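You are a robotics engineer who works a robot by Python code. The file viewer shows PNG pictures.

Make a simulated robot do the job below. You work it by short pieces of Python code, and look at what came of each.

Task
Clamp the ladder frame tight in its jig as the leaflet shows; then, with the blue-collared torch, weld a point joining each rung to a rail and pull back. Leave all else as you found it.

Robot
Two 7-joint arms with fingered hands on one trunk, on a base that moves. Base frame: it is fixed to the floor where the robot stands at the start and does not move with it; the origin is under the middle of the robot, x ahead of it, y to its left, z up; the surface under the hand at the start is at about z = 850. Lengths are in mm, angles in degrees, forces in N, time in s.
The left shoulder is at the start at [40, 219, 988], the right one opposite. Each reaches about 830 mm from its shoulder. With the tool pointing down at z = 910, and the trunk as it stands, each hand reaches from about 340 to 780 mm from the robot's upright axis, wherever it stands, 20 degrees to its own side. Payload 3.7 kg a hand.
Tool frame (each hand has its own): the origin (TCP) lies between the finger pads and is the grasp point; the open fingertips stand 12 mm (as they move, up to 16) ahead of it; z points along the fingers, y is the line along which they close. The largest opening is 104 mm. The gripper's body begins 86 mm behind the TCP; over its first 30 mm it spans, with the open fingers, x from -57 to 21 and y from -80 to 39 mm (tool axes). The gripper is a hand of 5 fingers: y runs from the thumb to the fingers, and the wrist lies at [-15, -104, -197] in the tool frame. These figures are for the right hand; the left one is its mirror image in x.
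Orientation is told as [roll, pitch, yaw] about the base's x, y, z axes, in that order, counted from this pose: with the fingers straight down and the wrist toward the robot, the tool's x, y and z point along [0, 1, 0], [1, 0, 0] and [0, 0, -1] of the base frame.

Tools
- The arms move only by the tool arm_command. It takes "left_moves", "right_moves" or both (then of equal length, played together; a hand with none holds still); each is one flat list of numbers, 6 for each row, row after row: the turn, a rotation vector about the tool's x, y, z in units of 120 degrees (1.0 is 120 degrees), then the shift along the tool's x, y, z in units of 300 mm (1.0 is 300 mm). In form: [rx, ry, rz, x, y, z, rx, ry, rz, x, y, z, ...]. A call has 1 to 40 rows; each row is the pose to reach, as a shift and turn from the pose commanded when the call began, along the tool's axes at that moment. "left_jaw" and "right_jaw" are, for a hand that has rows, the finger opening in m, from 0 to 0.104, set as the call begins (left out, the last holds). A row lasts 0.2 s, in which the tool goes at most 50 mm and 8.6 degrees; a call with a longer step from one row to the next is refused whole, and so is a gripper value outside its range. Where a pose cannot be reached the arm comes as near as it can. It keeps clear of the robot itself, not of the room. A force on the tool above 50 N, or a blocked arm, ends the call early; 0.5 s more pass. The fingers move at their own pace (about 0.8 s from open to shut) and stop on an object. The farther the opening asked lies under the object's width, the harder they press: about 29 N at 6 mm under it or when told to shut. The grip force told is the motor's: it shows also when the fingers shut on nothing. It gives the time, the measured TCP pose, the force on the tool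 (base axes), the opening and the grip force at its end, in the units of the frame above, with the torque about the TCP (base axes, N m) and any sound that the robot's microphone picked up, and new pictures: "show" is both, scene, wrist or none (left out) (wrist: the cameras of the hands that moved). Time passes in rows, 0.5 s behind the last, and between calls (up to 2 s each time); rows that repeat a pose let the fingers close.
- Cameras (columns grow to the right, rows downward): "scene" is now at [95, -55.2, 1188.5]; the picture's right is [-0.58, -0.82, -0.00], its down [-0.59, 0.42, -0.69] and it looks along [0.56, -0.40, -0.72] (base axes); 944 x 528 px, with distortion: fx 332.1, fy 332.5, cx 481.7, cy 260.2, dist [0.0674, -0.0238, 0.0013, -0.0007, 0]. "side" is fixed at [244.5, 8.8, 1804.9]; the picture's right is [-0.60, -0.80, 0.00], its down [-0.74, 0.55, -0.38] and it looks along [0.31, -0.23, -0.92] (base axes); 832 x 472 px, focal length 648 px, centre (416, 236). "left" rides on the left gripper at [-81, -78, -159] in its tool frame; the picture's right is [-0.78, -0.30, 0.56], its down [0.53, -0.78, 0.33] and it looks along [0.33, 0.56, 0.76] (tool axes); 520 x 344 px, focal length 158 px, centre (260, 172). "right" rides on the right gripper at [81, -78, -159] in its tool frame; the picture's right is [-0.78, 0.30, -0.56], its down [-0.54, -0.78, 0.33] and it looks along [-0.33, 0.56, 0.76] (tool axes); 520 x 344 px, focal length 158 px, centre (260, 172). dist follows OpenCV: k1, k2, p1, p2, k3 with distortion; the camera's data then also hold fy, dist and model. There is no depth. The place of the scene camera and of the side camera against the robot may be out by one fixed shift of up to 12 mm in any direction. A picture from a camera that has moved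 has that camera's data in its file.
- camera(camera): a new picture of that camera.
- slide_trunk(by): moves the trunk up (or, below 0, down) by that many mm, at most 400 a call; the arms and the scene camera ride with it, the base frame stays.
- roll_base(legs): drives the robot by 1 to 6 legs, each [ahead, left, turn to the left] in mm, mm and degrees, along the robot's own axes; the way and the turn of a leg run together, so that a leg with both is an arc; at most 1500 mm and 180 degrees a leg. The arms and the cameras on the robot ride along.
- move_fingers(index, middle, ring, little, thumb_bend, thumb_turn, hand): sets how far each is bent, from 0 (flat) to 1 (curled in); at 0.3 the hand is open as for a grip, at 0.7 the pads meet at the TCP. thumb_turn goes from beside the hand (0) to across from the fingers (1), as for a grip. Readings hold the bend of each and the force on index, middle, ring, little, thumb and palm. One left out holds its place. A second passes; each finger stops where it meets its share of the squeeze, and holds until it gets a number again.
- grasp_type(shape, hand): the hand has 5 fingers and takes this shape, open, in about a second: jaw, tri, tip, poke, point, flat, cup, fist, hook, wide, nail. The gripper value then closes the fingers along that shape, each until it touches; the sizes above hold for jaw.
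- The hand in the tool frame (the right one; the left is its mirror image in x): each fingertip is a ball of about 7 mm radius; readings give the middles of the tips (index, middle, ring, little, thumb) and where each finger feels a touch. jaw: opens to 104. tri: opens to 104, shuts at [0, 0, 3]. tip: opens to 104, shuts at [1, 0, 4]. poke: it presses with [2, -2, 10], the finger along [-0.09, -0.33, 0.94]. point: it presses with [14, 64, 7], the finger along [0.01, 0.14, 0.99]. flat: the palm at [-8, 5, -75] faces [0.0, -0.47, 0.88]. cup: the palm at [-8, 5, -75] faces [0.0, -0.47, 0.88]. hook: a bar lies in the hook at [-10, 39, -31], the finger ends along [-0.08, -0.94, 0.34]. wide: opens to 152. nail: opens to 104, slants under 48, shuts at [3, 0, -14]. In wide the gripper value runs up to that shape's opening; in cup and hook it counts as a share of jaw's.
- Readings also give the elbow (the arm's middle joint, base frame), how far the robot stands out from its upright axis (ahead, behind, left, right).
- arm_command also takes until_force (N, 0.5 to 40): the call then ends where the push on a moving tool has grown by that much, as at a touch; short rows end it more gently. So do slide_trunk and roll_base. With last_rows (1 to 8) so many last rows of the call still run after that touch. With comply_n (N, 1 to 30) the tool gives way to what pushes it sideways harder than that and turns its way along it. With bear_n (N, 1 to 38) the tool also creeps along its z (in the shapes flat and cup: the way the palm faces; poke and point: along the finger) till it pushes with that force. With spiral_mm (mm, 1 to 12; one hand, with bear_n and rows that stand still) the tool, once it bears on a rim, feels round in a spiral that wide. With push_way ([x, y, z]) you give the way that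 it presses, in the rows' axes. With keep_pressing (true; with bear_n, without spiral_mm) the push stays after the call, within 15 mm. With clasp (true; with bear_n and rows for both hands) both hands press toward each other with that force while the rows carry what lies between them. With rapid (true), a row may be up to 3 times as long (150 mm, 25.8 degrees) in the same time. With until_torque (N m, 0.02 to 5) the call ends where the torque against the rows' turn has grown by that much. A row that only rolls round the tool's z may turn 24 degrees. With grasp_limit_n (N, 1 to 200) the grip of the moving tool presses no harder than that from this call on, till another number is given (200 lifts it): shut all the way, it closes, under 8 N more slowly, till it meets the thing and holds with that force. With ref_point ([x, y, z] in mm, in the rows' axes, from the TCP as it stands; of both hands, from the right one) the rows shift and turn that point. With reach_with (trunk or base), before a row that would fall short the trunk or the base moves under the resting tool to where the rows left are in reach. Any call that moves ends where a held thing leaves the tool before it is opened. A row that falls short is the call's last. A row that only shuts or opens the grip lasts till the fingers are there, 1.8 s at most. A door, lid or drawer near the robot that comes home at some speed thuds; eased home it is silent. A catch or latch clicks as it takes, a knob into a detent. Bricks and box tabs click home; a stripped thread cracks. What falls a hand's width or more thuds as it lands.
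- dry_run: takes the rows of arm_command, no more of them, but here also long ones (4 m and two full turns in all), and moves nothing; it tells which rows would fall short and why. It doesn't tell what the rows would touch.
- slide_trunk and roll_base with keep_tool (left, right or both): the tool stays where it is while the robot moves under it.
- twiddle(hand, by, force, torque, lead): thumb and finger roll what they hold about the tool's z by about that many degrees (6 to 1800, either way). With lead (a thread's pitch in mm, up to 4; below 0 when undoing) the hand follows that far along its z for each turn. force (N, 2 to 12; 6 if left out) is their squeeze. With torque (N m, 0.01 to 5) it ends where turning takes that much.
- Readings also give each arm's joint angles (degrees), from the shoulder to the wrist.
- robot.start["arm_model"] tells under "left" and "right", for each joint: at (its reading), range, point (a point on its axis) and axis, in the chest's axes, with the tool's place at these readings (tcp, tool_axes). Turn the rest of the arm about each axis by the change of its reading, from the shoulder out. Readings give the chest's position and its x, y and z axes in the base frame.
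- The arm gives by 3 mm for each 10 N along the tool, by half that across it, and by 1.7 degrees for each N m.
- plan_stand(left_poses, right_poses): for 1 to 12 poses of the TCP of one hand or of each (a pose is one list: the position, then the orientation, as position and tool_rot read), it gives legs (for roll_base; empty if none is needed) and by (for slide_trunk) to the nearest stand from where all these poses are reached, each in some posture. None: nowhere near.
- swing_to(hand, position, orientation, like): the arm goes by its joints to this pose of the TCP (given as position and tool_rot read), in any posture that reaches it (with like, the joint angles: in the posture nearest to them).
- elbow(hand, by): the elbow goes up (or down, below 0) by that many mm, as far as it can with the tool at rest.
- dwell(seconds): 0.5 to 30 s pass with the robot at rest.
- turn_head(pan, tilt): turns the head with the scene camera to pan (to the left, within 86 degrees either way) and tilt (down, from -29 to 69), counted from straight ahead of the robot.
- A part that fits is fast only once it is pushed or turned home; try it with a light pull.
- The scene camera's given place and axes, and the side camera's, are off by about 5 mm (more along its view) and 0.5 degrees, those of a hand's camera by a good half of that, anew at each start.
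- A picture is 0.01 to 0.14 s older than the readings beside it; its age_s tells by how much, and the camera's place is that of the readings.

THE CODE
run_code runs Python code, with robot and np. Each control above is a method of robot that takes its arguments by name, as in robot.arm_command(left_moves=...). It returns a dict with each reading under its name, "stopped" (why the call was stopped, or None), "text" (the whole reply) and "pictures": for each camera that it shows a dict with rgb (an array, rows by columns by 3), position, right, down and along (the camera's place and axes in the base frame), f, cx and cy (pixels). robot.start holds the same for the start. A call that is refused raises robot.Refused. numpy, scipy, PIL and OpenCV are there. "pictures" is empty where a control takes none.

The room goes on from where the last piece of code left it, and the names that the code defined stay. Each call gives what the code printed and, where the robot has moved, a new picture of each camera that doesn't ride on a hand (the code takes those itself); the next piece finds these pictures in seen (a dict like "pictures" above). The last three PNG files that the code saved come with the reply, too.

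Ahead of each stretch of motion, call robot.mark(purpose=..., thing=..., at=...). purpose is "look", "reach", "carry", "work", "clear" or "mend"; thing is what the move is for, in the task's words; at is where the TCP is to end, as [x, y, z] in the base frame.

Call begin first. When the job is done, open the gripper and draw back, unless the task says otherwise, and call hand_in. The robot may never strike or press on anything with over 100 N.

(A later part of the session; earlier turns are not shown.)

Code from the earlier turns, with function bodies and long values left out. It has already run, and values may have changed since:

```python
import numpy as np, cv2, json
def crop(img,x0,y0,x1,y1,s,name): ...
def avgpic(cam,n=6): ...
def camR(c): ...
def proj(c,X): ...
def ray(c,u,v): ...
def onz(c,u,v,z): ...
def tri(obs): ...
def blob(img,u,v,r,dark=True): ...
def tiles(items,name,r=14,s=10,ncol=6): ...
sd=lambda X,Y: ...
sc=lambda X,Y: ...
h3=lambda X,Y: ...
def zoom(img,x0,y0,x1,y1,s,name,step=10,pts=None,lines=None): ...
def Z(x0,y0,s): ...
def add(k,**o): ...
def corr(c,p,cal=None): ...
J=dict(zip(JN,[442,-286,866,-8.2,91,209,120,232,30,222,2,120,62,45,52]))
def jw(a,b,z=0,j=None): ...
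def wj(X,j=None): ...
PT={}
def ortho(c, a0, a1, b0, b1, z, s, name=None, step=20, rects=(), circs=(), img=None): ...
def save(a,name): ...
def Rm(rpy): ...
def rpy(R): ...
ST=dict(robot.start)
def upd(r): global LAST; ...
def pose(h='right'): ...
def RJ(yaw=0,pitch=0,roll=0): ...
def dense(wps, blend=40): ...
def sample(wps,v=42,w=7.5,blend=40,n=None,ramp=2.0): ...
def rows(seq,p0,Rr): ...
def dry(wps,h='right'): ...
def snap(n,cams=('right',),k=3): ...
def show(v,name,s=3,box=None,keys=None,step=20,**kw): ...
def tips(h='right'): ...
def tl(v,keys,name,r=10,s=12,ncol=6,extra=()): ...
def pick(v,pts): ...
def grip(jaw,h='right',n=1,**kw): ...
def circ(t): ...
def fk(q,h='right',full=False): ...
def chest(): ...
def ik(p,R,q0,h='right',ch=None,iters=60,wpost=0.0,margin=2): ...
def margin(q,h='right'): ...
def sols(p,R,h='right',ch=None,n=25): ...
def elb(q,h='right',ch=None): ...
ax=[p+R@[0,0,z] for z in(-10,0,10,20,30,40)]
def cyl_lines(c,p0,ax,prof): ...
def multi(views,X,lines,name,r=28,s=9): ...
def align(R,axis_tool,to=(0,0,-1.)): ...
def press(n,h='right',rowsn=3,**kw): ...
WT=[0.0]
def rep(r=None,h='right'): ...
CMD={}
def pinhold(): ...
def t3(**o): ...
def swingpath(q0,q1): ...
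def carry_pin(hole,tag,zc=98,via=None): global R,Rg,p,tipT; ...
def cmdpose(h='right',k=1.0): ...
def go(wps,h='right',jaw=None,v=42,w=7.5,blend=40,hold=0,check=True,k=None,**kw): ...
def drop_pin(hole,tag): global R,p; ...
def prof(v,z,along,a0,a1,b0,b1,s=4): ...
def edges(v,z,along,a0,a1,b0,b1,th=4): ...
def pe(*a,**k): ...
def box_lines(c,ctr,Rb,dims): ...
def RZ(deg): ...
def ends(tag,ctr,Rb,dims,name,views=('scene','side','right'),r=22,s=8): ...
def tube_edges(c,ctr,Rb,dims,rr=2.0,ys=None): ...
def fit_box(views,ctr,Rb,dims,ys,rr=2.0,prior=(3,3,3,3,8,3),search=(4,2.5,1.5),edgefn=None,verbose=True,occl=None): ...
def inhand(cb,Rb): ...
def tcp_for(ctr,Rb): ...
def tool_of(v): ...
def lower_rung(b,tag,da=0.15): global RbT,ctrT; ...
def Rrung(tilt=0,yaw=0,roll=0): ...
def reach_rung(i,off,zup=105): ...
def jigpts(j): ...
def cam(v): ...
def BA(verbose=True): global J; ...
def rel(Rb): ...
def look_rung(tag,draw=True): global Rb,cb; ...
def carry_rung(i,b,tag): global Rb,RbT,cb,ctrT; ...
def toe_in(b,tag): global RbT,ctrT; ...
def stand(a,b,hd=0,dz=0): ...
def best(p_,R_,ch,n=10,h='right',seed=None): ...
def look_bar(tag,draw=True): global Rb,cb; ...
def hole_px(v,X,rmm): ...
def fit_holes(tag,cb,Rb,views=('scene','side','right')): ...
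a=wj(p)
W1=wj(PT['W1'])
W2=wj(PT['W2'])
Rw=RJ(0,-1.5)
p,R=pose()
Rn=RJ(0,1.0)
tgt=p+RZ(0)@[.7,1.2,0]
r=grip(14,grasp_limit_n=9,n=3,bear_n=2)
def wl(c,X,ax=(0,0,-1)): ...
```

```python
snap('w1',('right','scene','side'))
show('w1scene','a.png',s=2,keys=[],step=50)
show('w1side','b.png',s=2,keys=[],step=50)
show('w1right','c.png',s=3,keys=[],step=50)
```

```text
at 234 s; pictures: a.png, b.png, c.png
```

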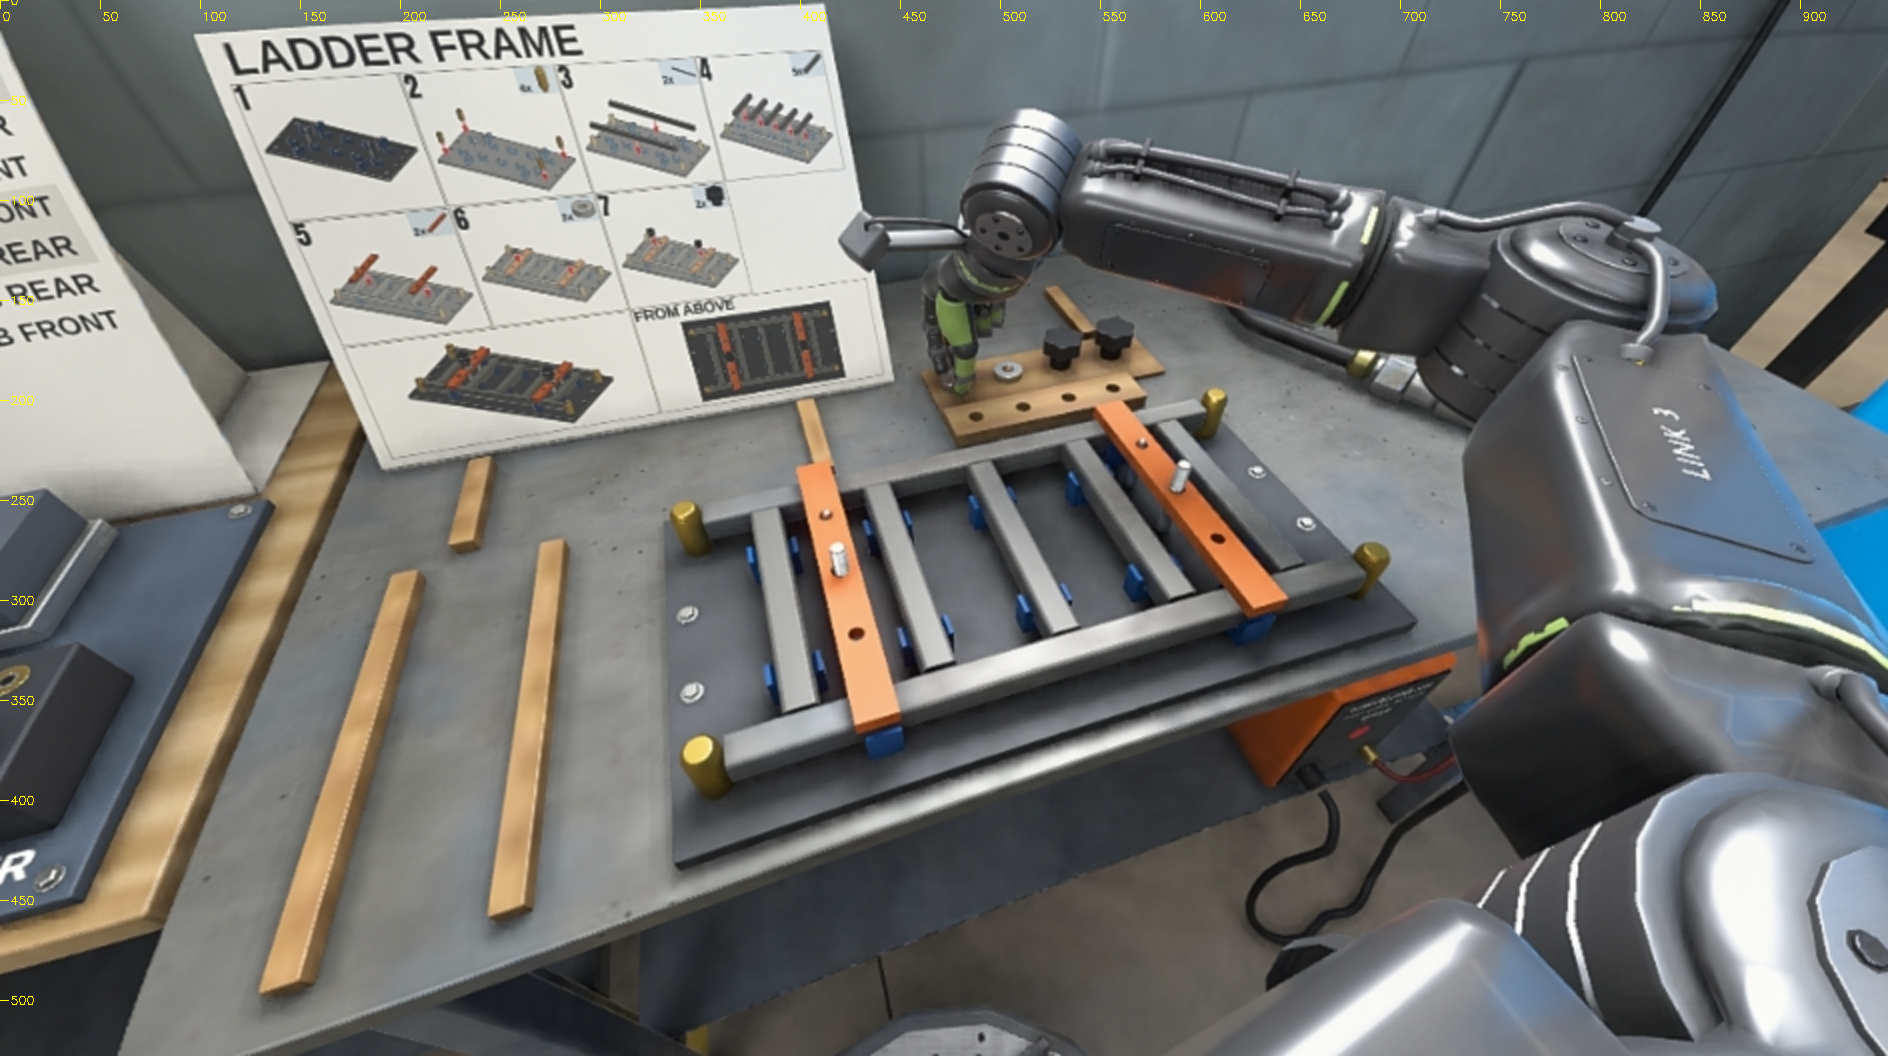

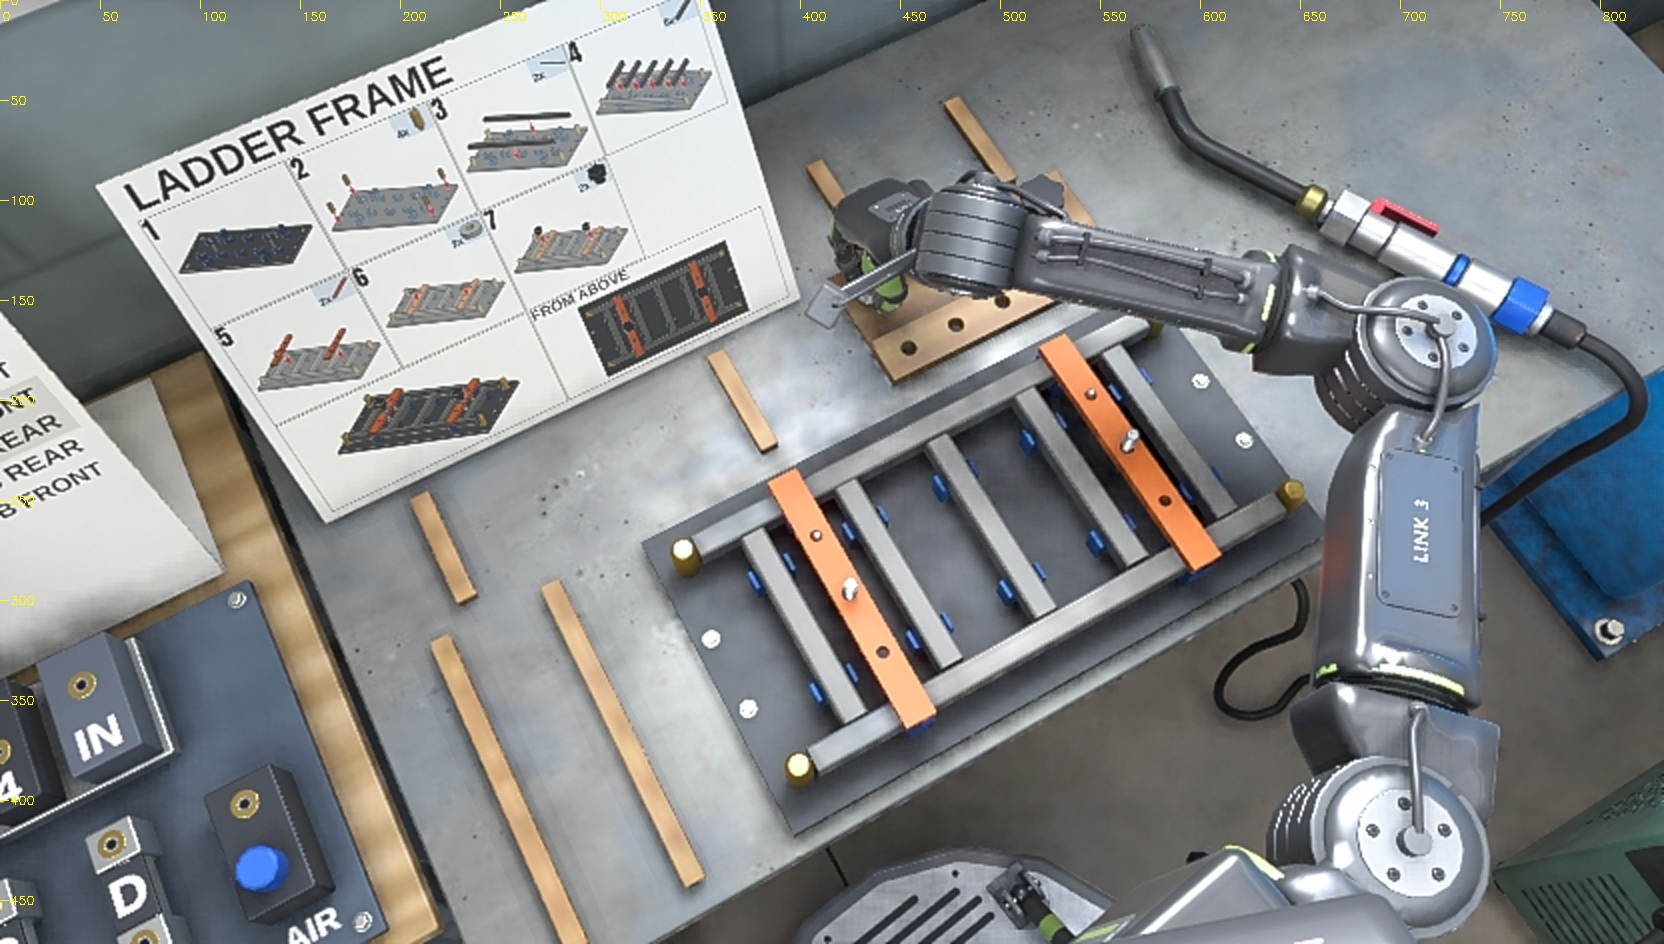

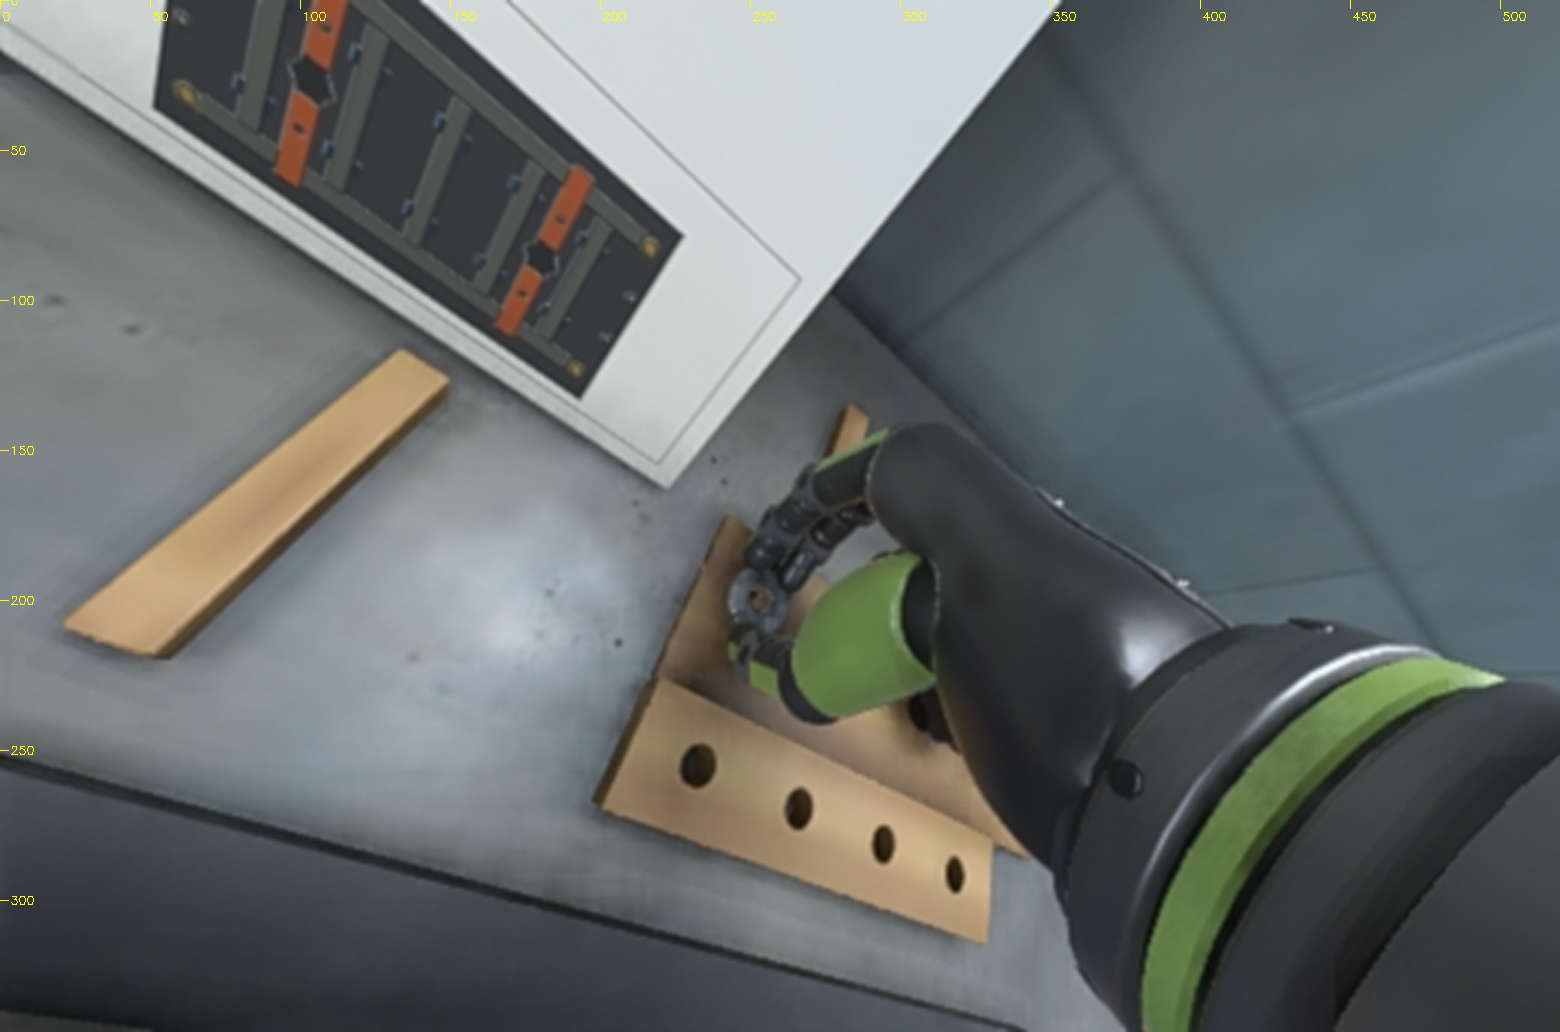

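```python
robot.mark(purpose='carry',thing='washer 1',at=[float(x) for x in jw(0,120,46)])
WT[0]=0.3
p,R=pose()
go([(p+[0,0,32],R)],v=8)
print(ST['right_touch'],ST['right_fingertips'])
snap('w1b',('right','scene'))
p,R=pose()
X=p+R@np.array([-0.3,1.5,3])
multi(['w1bright','w1bscene'],X,lambda c:wl(c,X),'a.png')
```

```text
t 235.7 | jig [231.9 -30.6  35.9] rot [-0.7  0.7 -0.3] F [-0.5, -0.1, -1.0] T [0.02, -0.03, -0.01] gap 14.2 grip 4.7 ff [3.3, 1.9, 0.1, 0.1, 5.7, 0.1]  
     {'right_touch': [[5.3, 8.7, 4.6], [-6.9, 9.3, 6.1], None, None, [0.7, -15.5, 11.8]]}
[[5.3, 8.7, 4.6], [-6.9, 9.3, 6.1], None, None, [0.7, -15.5, 11.8]] [[7.8, 13.5, 4.6], [-9.1, 13.5, 2.9], [-25.2, -3.7, -65.9], [-37.1, -4.5, -70.5], [0.4, -13.0, 2.4]]
at 236 s; pictures: scene, side, a.png
```

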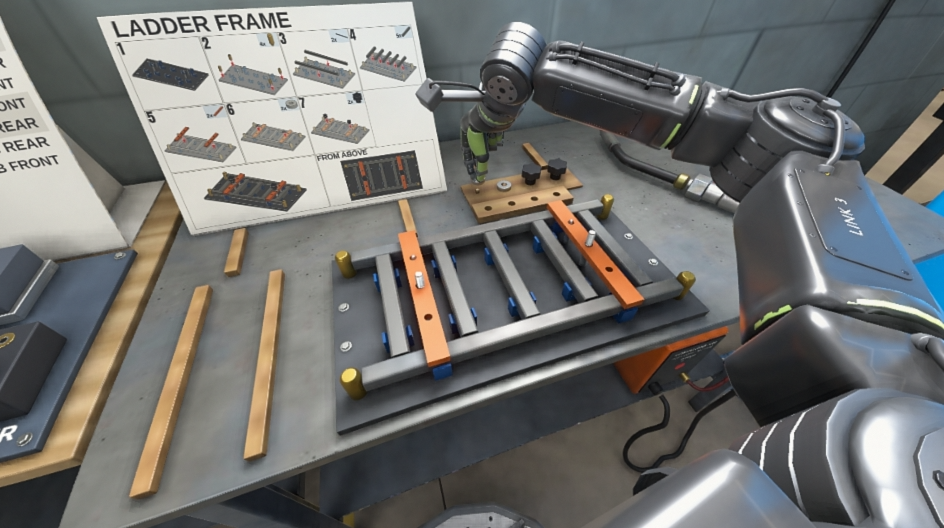

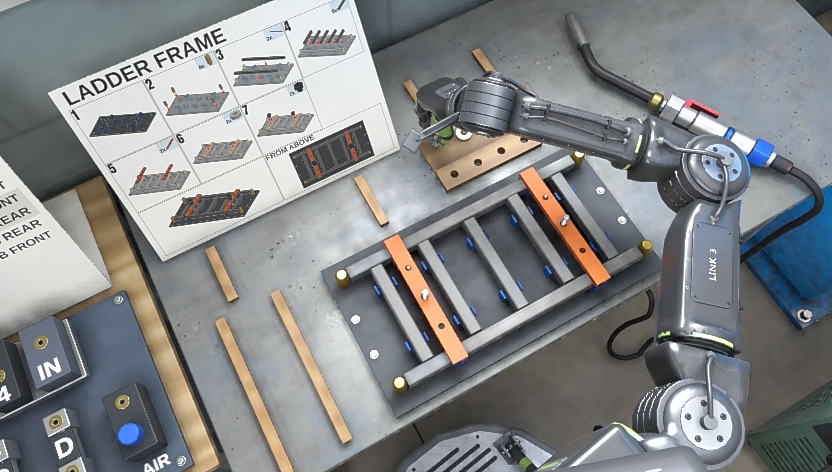

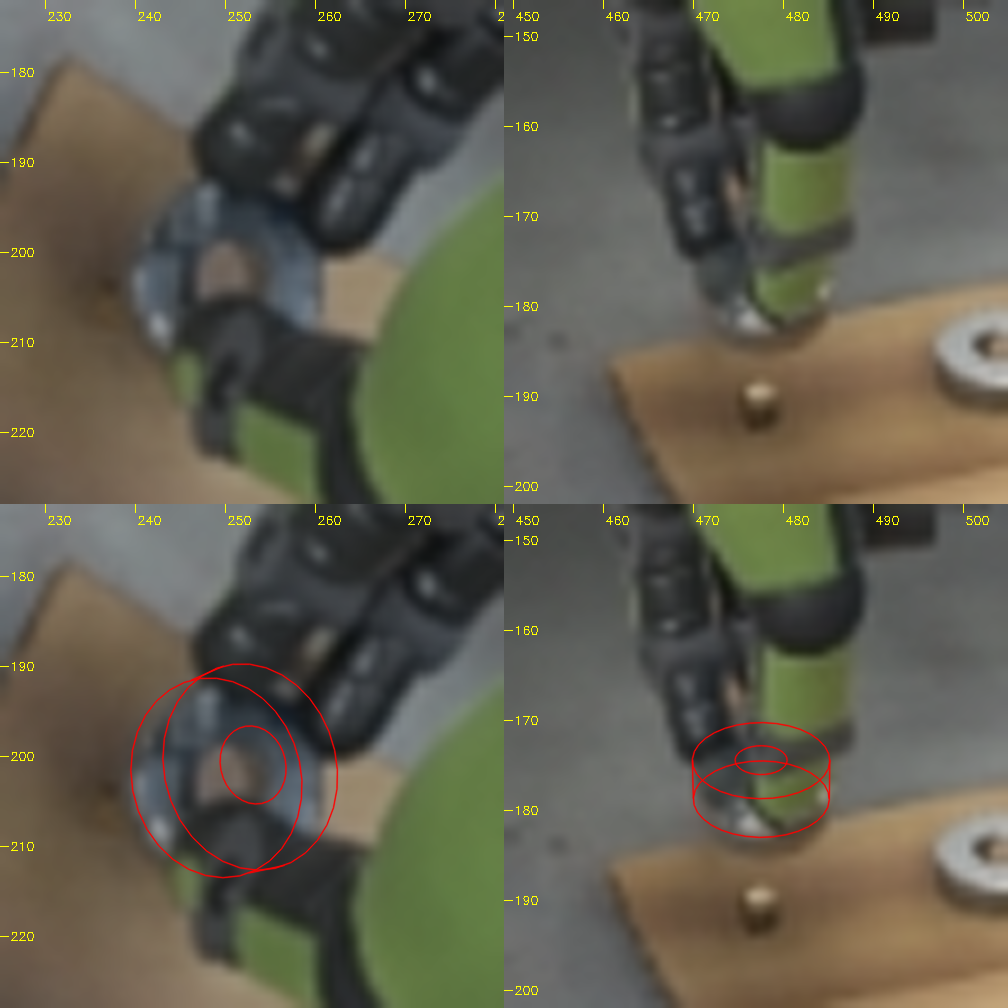

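```python
snap('w1c',('right','scene','side'),k=6)
def gam(img,g=.6): return (255*(np.clip(img,0,255)/255.)**g).astype(np.uint8)
c=cam('w1cright')
a=zoom(gam(c['rgb']),228,178,278,228,16,None,step=5)
c2=cam('w1cscene')
b=zoom(gam(c2['rgb']),452,152,502,202,16,None,step=5)
save(np.hstack([a,b]),'a.png')
r=upd(robot.dwell(seconds=0.5));rep(r);print(ST['right_touch'],ST['right_fingertips'],ST['right_bend'])
```

```text
t 236.2 | jig [231.9 -30.5  35.7] rot [-0.7  0.7 -0.3] F [-0.3, -0.4, 0.2] T [0.05, -0.04, -0.02] gap 14.9 grip 6.6 ff [2.0, 1.1, 0.0, 0.0, 3.6, 0.1]  
     {'right_mean force': [0.25, 0.43, -0.82], 'right_touch': [[6.8, 9.3, 5.2], [-7.4, 7.8, 5.5], None, None, [1.5, -15.2, 10.7]]}
[[6.8, 9.3, 5.2], [-7.4, 7.8, 5.5], None, None, [1.5, -15.2, 10.7]] [[9.5, 13.9, 3.5], [-9.1, 13.5, 2.9], [-24.8, -5.4, -62.5], [-36.3, -6.2, -68.5], [0.4, -13.1, 3.1]] [0.65, 0.66, 1.0, 1.0, 0.65, 1.0]
at 236 s; pictures: scene, side, a.png
```

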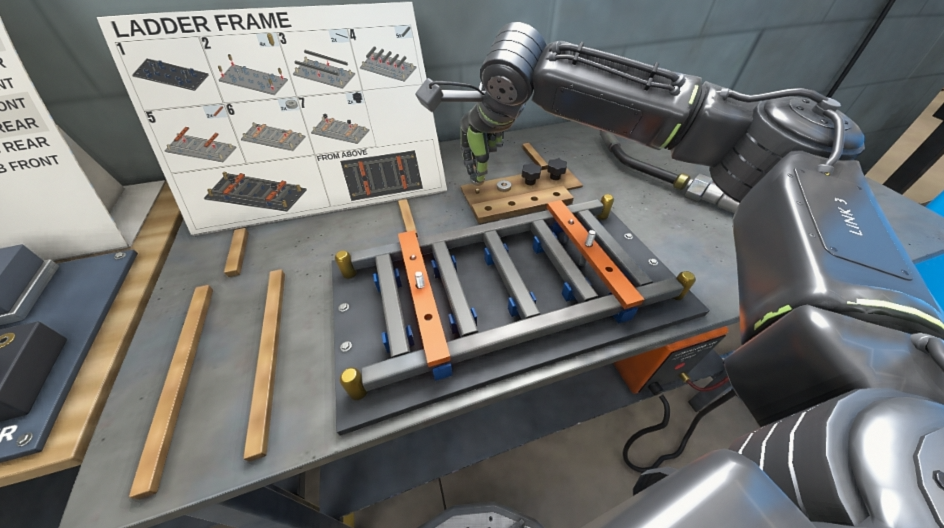

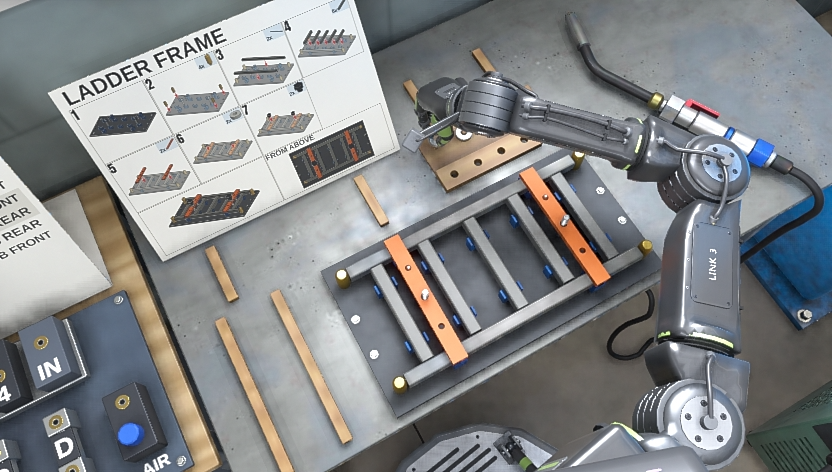

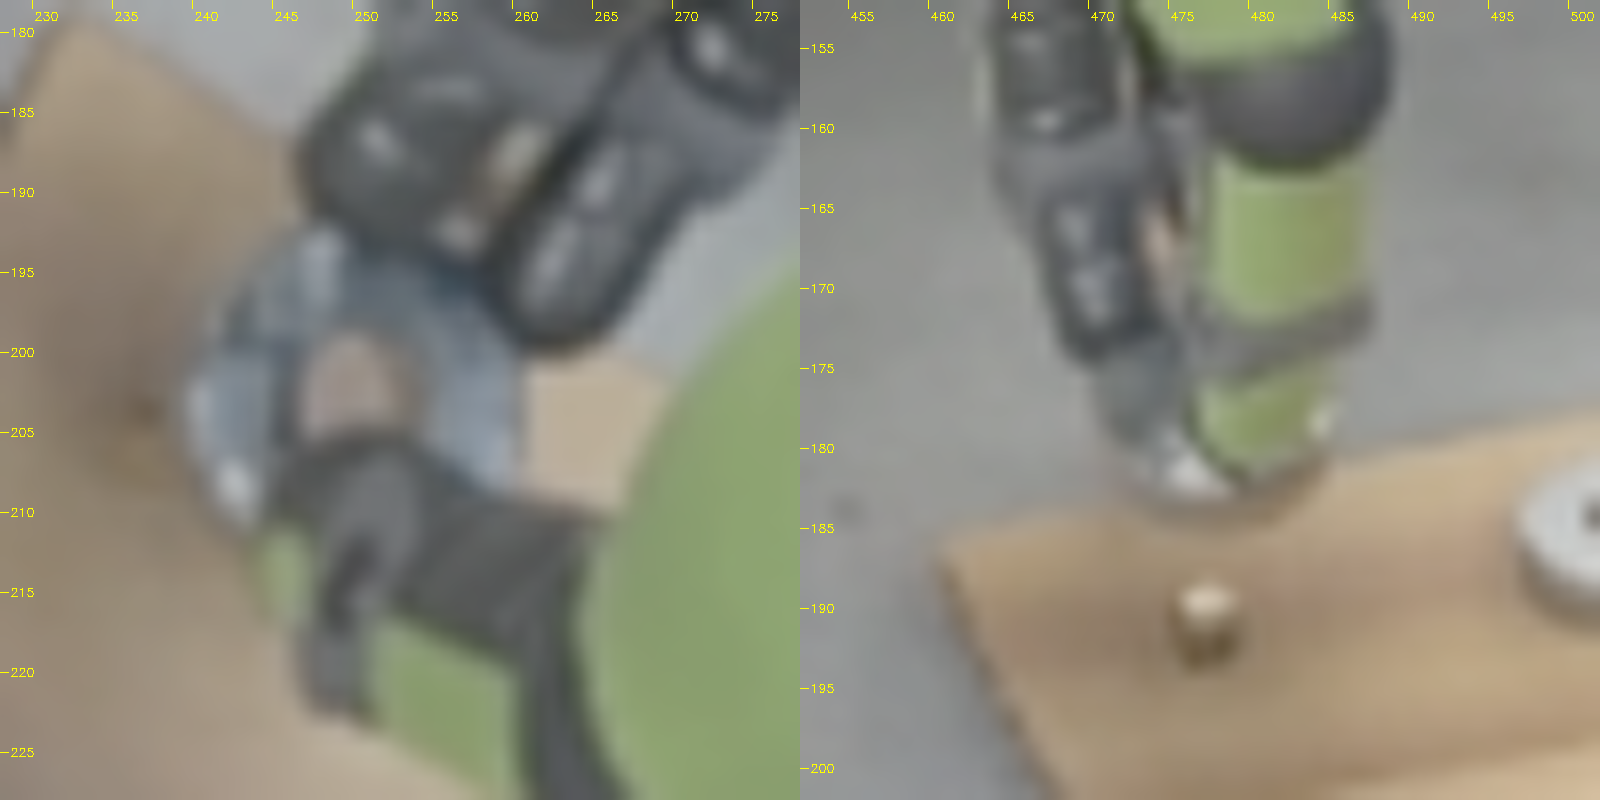

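```python
X,e=t3(w1cright=(250.5,202.6),w1cscene=(477.6,177.6));p,R=pose()
print(wj(X),e,R.T@(X-p))
peg=onz(cam('w1cscene'),[(477.4,189.5)],J['z']+0)
print('peg at z0',wj(peg[0] if np.ndim(peg)>1 else peg))
for zz in (-2,2,4):
    q=onz(cam('w1cscene'),[(477.4,189.5)],J['z']+zz);print(zz,wj(q[0] if np.ndim(q)>1 else q))
ax=R@np.array([0,np.sin(np.radians(16)),np.cos(np.radians(16))])
def wl2(c,X,ax,t=6.5): return cyl_lines(c,X,ax,[(0,14),(t,14)])+cyl_lines(c,X,ax,[(0,5.3)])[:1]
multi(['w1cright','w1cscene'],X,lambda c:wl2(c,X,ax)+wl2(c,PT['W2'],(0,0,-1))+cyl_lines(c,PT['W1']-[0,0,1],(0,0,-1),[(0,3.5),(6,3.5)]),'a.png',r=30,s=10)
```

```text
[232.19 -30.75  27.18] [array([-0.2, -0.1]), array([ 0.1, -0.1])] [-0.17  0.37  8.51]
Traceback (most recent call last):
  File "code85", line 3, in <module>
    peg=onz(cam('w1cscene'),[(477.4,189.5)],J['z']+0)
TypeError: onz() missing 1 required positional argument: 'z'
at 236 s; pictures: none, as the robot has not moved
```

```python
for zz in (-2,0,2,4):
    q=onz(cam('w1cscene'),477.4,189.5,J['z']+zz);print(zz,wj(q))
ax=R@np.array([0,np.sin(np.radians(16)),np.cos(np.radians(16))])
def wl2(c,X,ax,t=6.5): return cyl_lines(c,X,ax,[(0,14),(t,14)])+cyl_lines(c,X,ax,[(0,5.3)])[:1]
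multi(['w1cright','w1cscene'],X,lambda c:wl2(c,X,ax)+wl2(c,PT['W2'],(0,0,-1))+cyl_lines(c,PT['W1']-[0,0,1],(0,0,-1),[(0,3.5),(6,3.5)]),'a.png',r=34,s=10)
print(wj(PT['W1']),wj(PT['W2']))
```

```text
-2 [236.74 -31.46  -2.  ]
0 [233.98 -30.57   0.  ]
2 [231.22 -29.68   2.  ]
4 [228.45 -28.79   4.  ]
[231.47 -30.     2.68] [230.37 -84.11   2.73]
at 236 s; pictures: a.png
```

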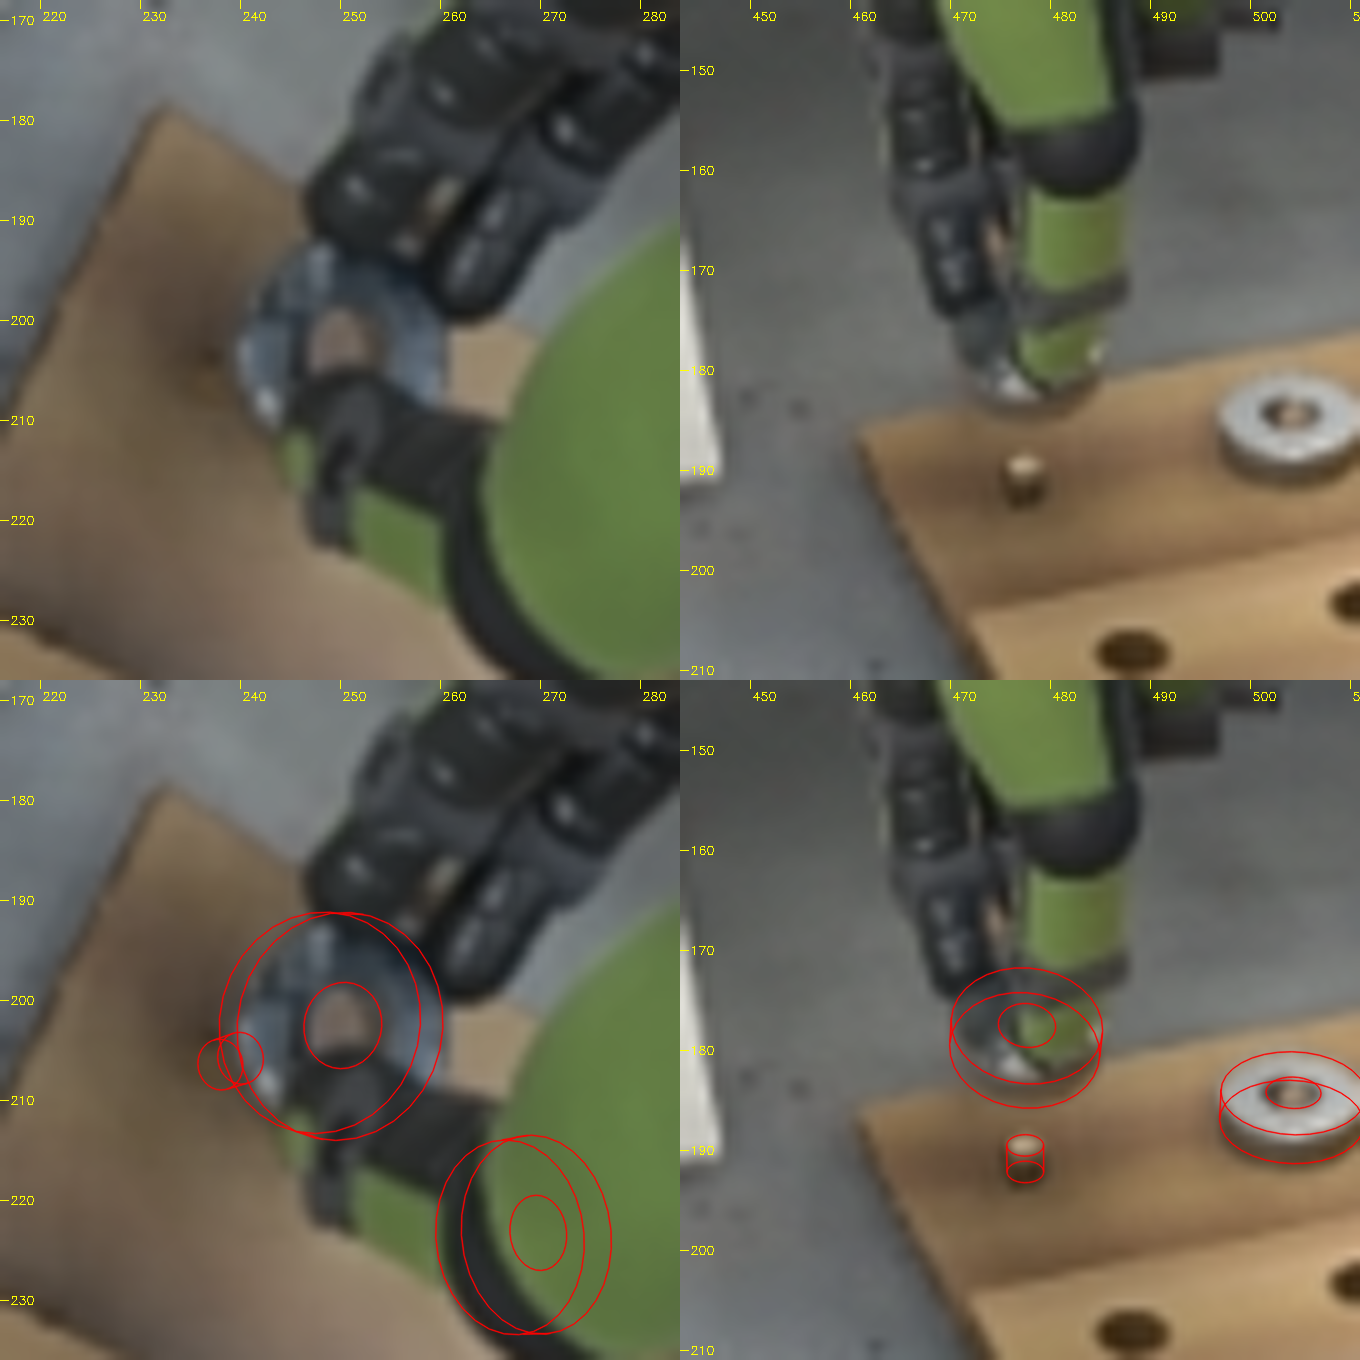

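```python
robot.mark(purpose='mend',thing='washer 1 (slipped in the fingers)',at=[float(x) for x in jw(230.5,-29.9,11)])
p,R=pose()
d=jw(-1.3,0.7,0)-jw(0,0,0)
go([(p+d+[0,0,-12],R,3),(p+d+[0,0,-27],R)],v=5,until_force=2.0)
print(ST['right_touch'])
snap('w1d',('right','scene'))
multi(['w1dright','w1dscene'],PT['W1'],lambda c:wl2(c,PT['W1'],(0,0,-1)),'a.png',r=30,s=10)
```

```text
t 237.8 | jig [230.1 -28.4  23.1] rot [-0.7  0.7 -0.3] F [-0.6, -0.1, -0.6] T [0.0, 0.01, 0.0] gap 15.2 grip 0.1 ff [0.1, 0.0, 0.0, 0.0, 0.1, 0.0] | stop stopped in row 6 (right hand): the held thing left the tool; the commanded pose is now the measured one
[[6.8, 9.3, 5.2], [-7.4, 7.8, 5.5], None, None, [1.5, -15.2, 10.7]]
at 238 s; pictures: scene, side, a.png
```

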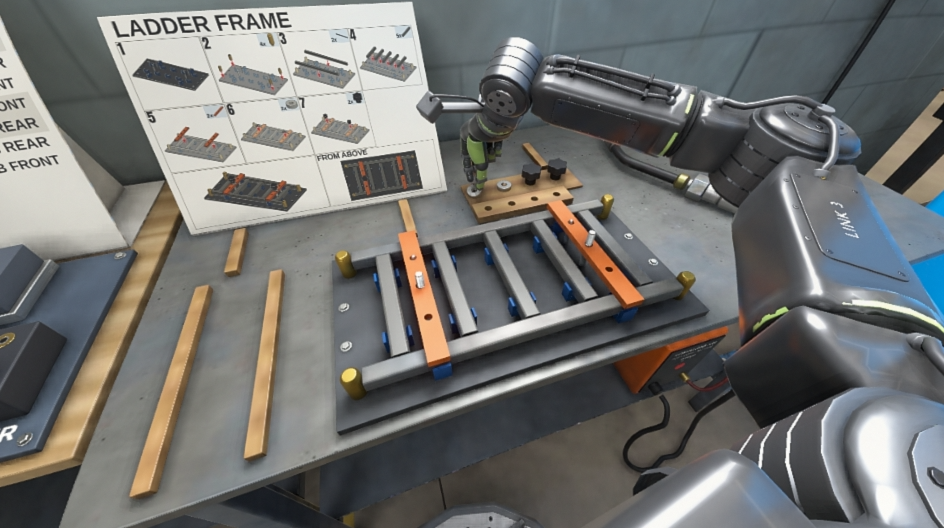

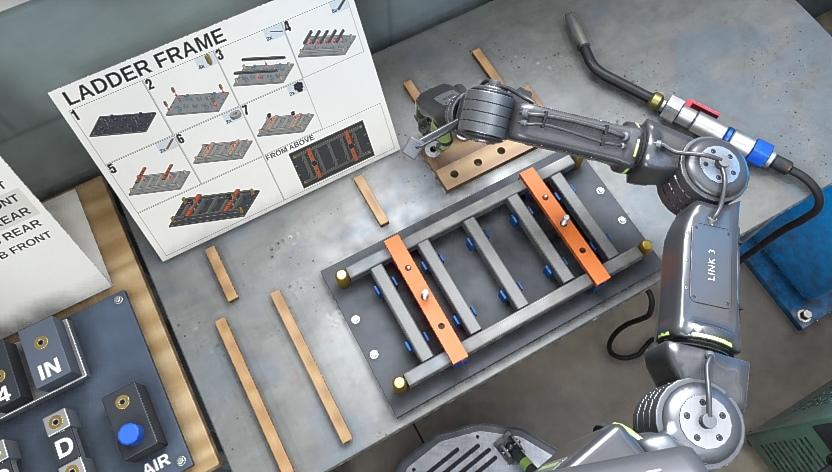

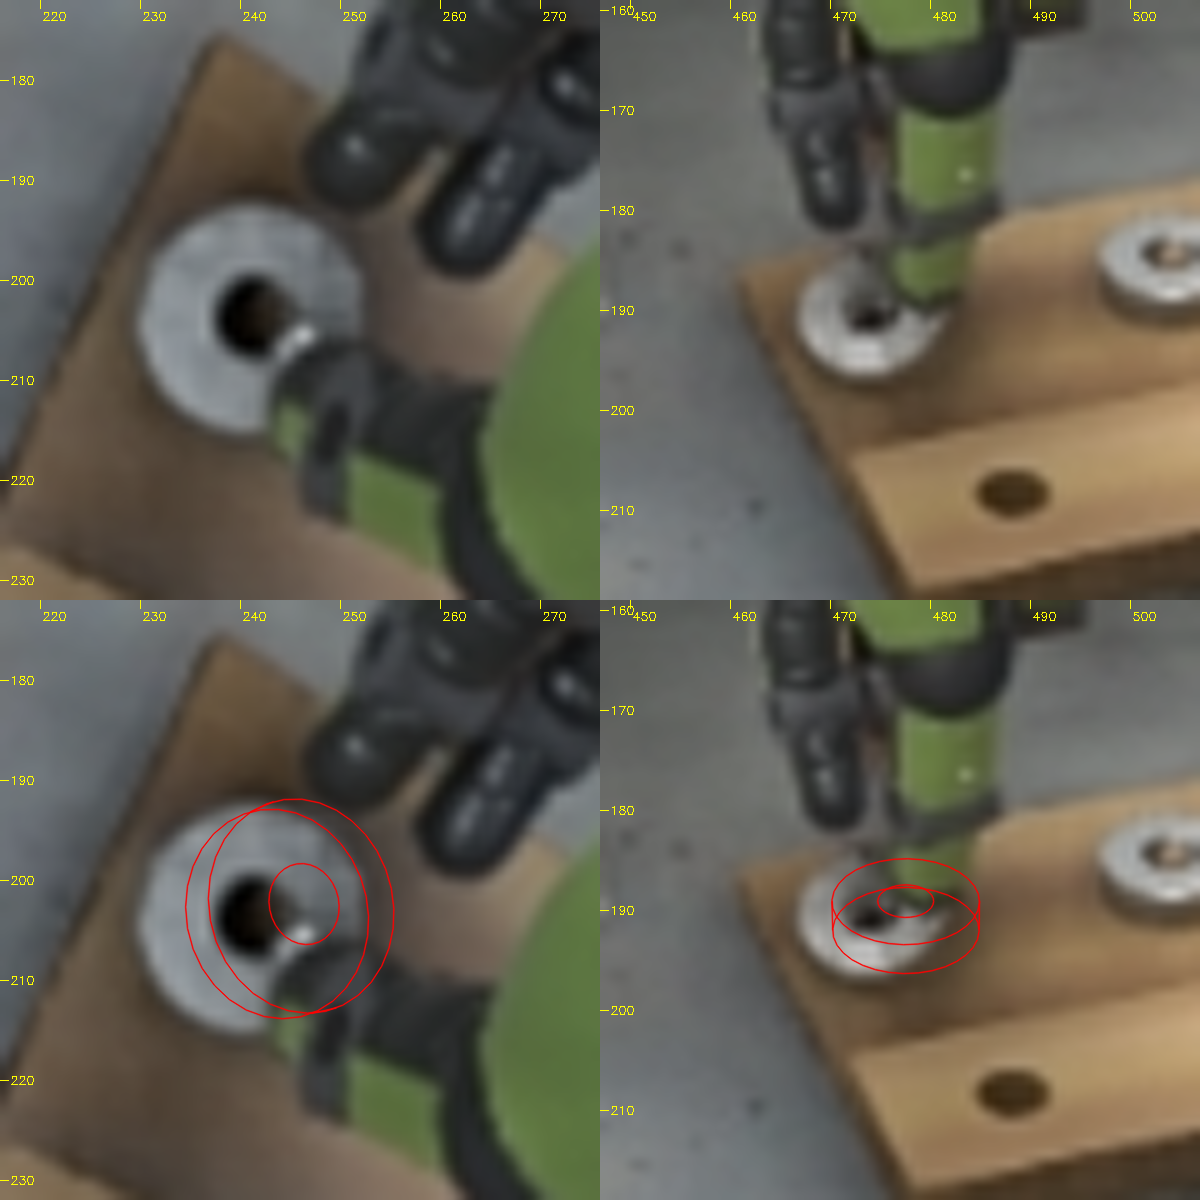

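```python
snap('w1e',('right','scene','side'),k=6)
X,e=t3(w1eright=(241.2,203.6),w1escene=(473.9,190.4));print(wj(X),e)
from scipy.ndimage import map_coordinates,gaussian_filter
from scipy.optimize import minimize
def ring(X,ax,r,n=48):
    ax=np.array(ax,float);ax/=np.linalg.norm(ax);e1=np.cross(ax,[1,0,0]);e1/=np.linalg.norm(e1);e2=np.cross(ax,e1)
    t=np.linspace(0,2*np.pi,n,endpoint=False);return X+r*(np.outer(np.cos(t),e1)+np.outer(np.sin(t),e2))
def feat(c):
    im=c['rgb'].astype(float);return im[...,2]-.5*im[...,0]
cs=[cam('w1eright'),cam('w1escene')];Fs=[feat(c) for c in cs]
def sc(x):
    ax=np.array([x[3],x[4],1]);s=0
    for c,F,d in zip(cs,Fs,(.8,1.2)):
        for r,sg,w in((14,1,1),(5.3,-1,.6)):
            a=proj(c,ring(x[:3],ax,r-d));b=proj(c,ring(x[:3],ax,r+d))
            s+=w*sg*np.mean(map_coordinates(F,[a[:,1]-.5,a[:,0]-.5],order=1)-map_coordinates(F,[b[:,1]-.5,b[:,0]-.5],order=1))
    return -s
best_=None
for tx in(-.2,0):
  for ty in(.2,.4):
    s=minimize(lambda y:sc(np.r_[X+y[:3],y[3:]/10]),[0,0,0,tx*10,ty*10],method='Powell')
    print(s.fun,wj(X+s.x[:3]),s.x[3:]/10)
    if best_ is None or s.fun<best_.fun: best_=s
Xw=X+best_.x[:3];nw=np.r_[best_.x[3:]/10,1];nw/=np.linalg.norm(nw)
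print('normal jig',wj(Xw+nw)-wj(Xw),np.degrees(np.arccos(nw[2])))
multi(['w1eright','w1escene','w1eside'],Xw,lambda c:wl2(c,Xw,-nw)+cyl_lines(c,PT['W1']-[0,0,1],(0,0,-1),[(0,3.5),(6,3.5)]),'a.png',r=24,s=11)
```

```text
[224.82 -21.36   6.46] [array([-0.6, -0.2]), array([ 0.4, -0.2])]
-75.08839425262467 [224.7  -21.94   7.13] [-0.24  0.35]
-75.0831671883008 [224.74 -21.94   7.08] [-0.24  0.34]
-74.98794418186512 [224.84 -22.04   6.84] [-0.23  0.32]
-75.08070955245456 [224.75 -21.97   7.05] [-0.24  0.35]
normal jig [-0.27  0.28  0.92] 22.95188777011145
at 238 s; pictures: a.png
```

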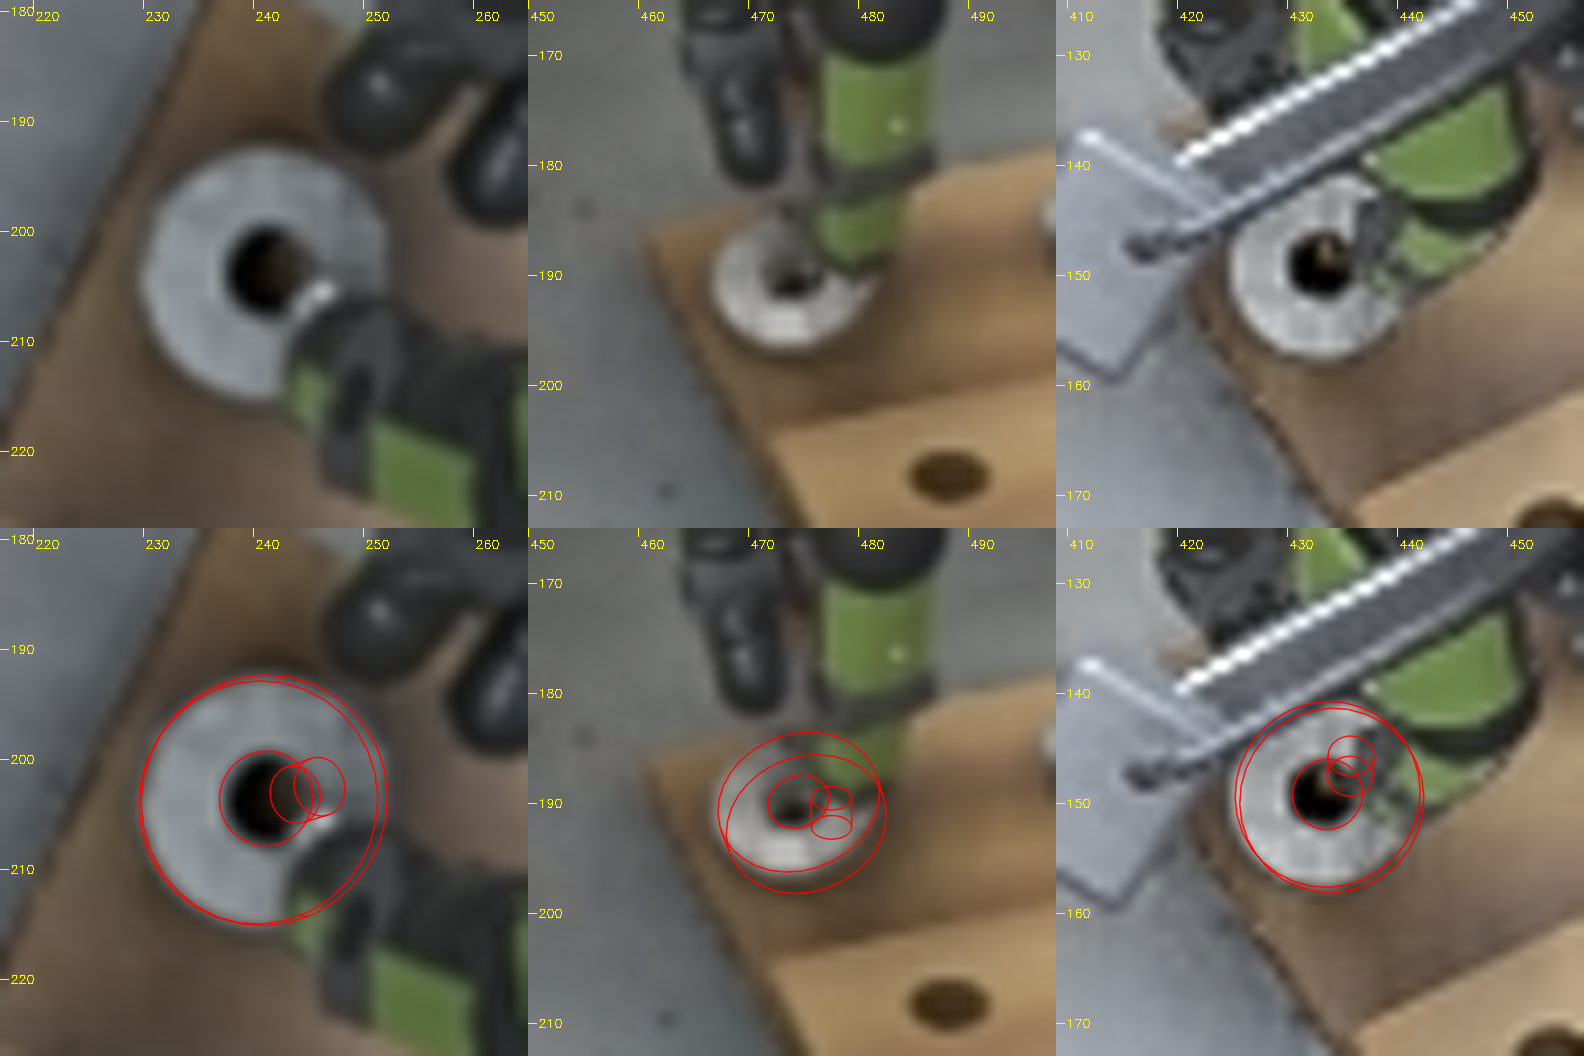

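```python
WT[0]=0
robot.mark(purpose='mend',thing='washer 1 (leans on its peg)',at=[float(x) for x in jw(225,-24,50)])
CMD['right']=None
go([(jw(226,-27,52),RJ(0))],v=15)
r=upd(robot.grasp_type(shape='nail',hand='right'));rep(r);print(ST['right_fingertips'],ST['right_bend'])
# planned pinch pose
def Rfrom(zax,yax):
    z=np.array(zax,float);z/=np.linalg.norm(z);y=np.array(yax,float);y-=z*(y@z);y/=np.linalg.norm(y);return np.column_stack([np.cross(y,z),y,z])
ylev=np.cross(nw,[0,0,1]);ylev/=np.linalg.norm(ylev);print(wj(Xw+ylev)-wj(Xw))
Rw=Rfrom(-nw,ylev);print(rpy(Rw))
print(best(Xw,Rw,chest()))
print(best(jw(0,120,50),RJ(90),chest()),best(jw(0,120,50),RJ(45),chest()))
```

```text
t 238.9 | jig [227.8 -27.   51.6] rot [ 0.   0.3 -0.2] F [-0.8, 0.1, -0.6] T [-0.01, 0.0, -0.02] gap 15.2 grip 0.1 ff [0.1, 0.0, 0.1, 0.0, 0.0, 0.0]  
t 239.8 | jig [227.9 -26.9  51.7] rot [ 0.   0.3 -0.2] F [0.2, 0.5, 0.4] T [0.01, 0.01, -0.01] gap 91.7 grip 0.1 ff [0.0, 0.1, 0.1, 0.1, 0.0, 0.1]  
[[1.5, 56.7, 3.0], [-8.9, -3.1, -45.1], [-25.5, -7.9, -54.5], [-36.1, -9.0, -62.1], [0.4, -57.0, 1.5]] [0.33, 0.92, 0.95, 0.96, 0.34, 0.98]
[0.73 0.68 0.  ]
[-22.95   0.    34.96]
[ 89.18  56.78 -85.43 101.03  62.68 -60.41   8.09]
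[ 97.49  54.54 -84.41 119.84 110.24 -62.22 -17.53] [ 129.12   50.57 -116.47  134.94   81.36  -51.     53.02]
at 240 s; pictures: scene, side
```

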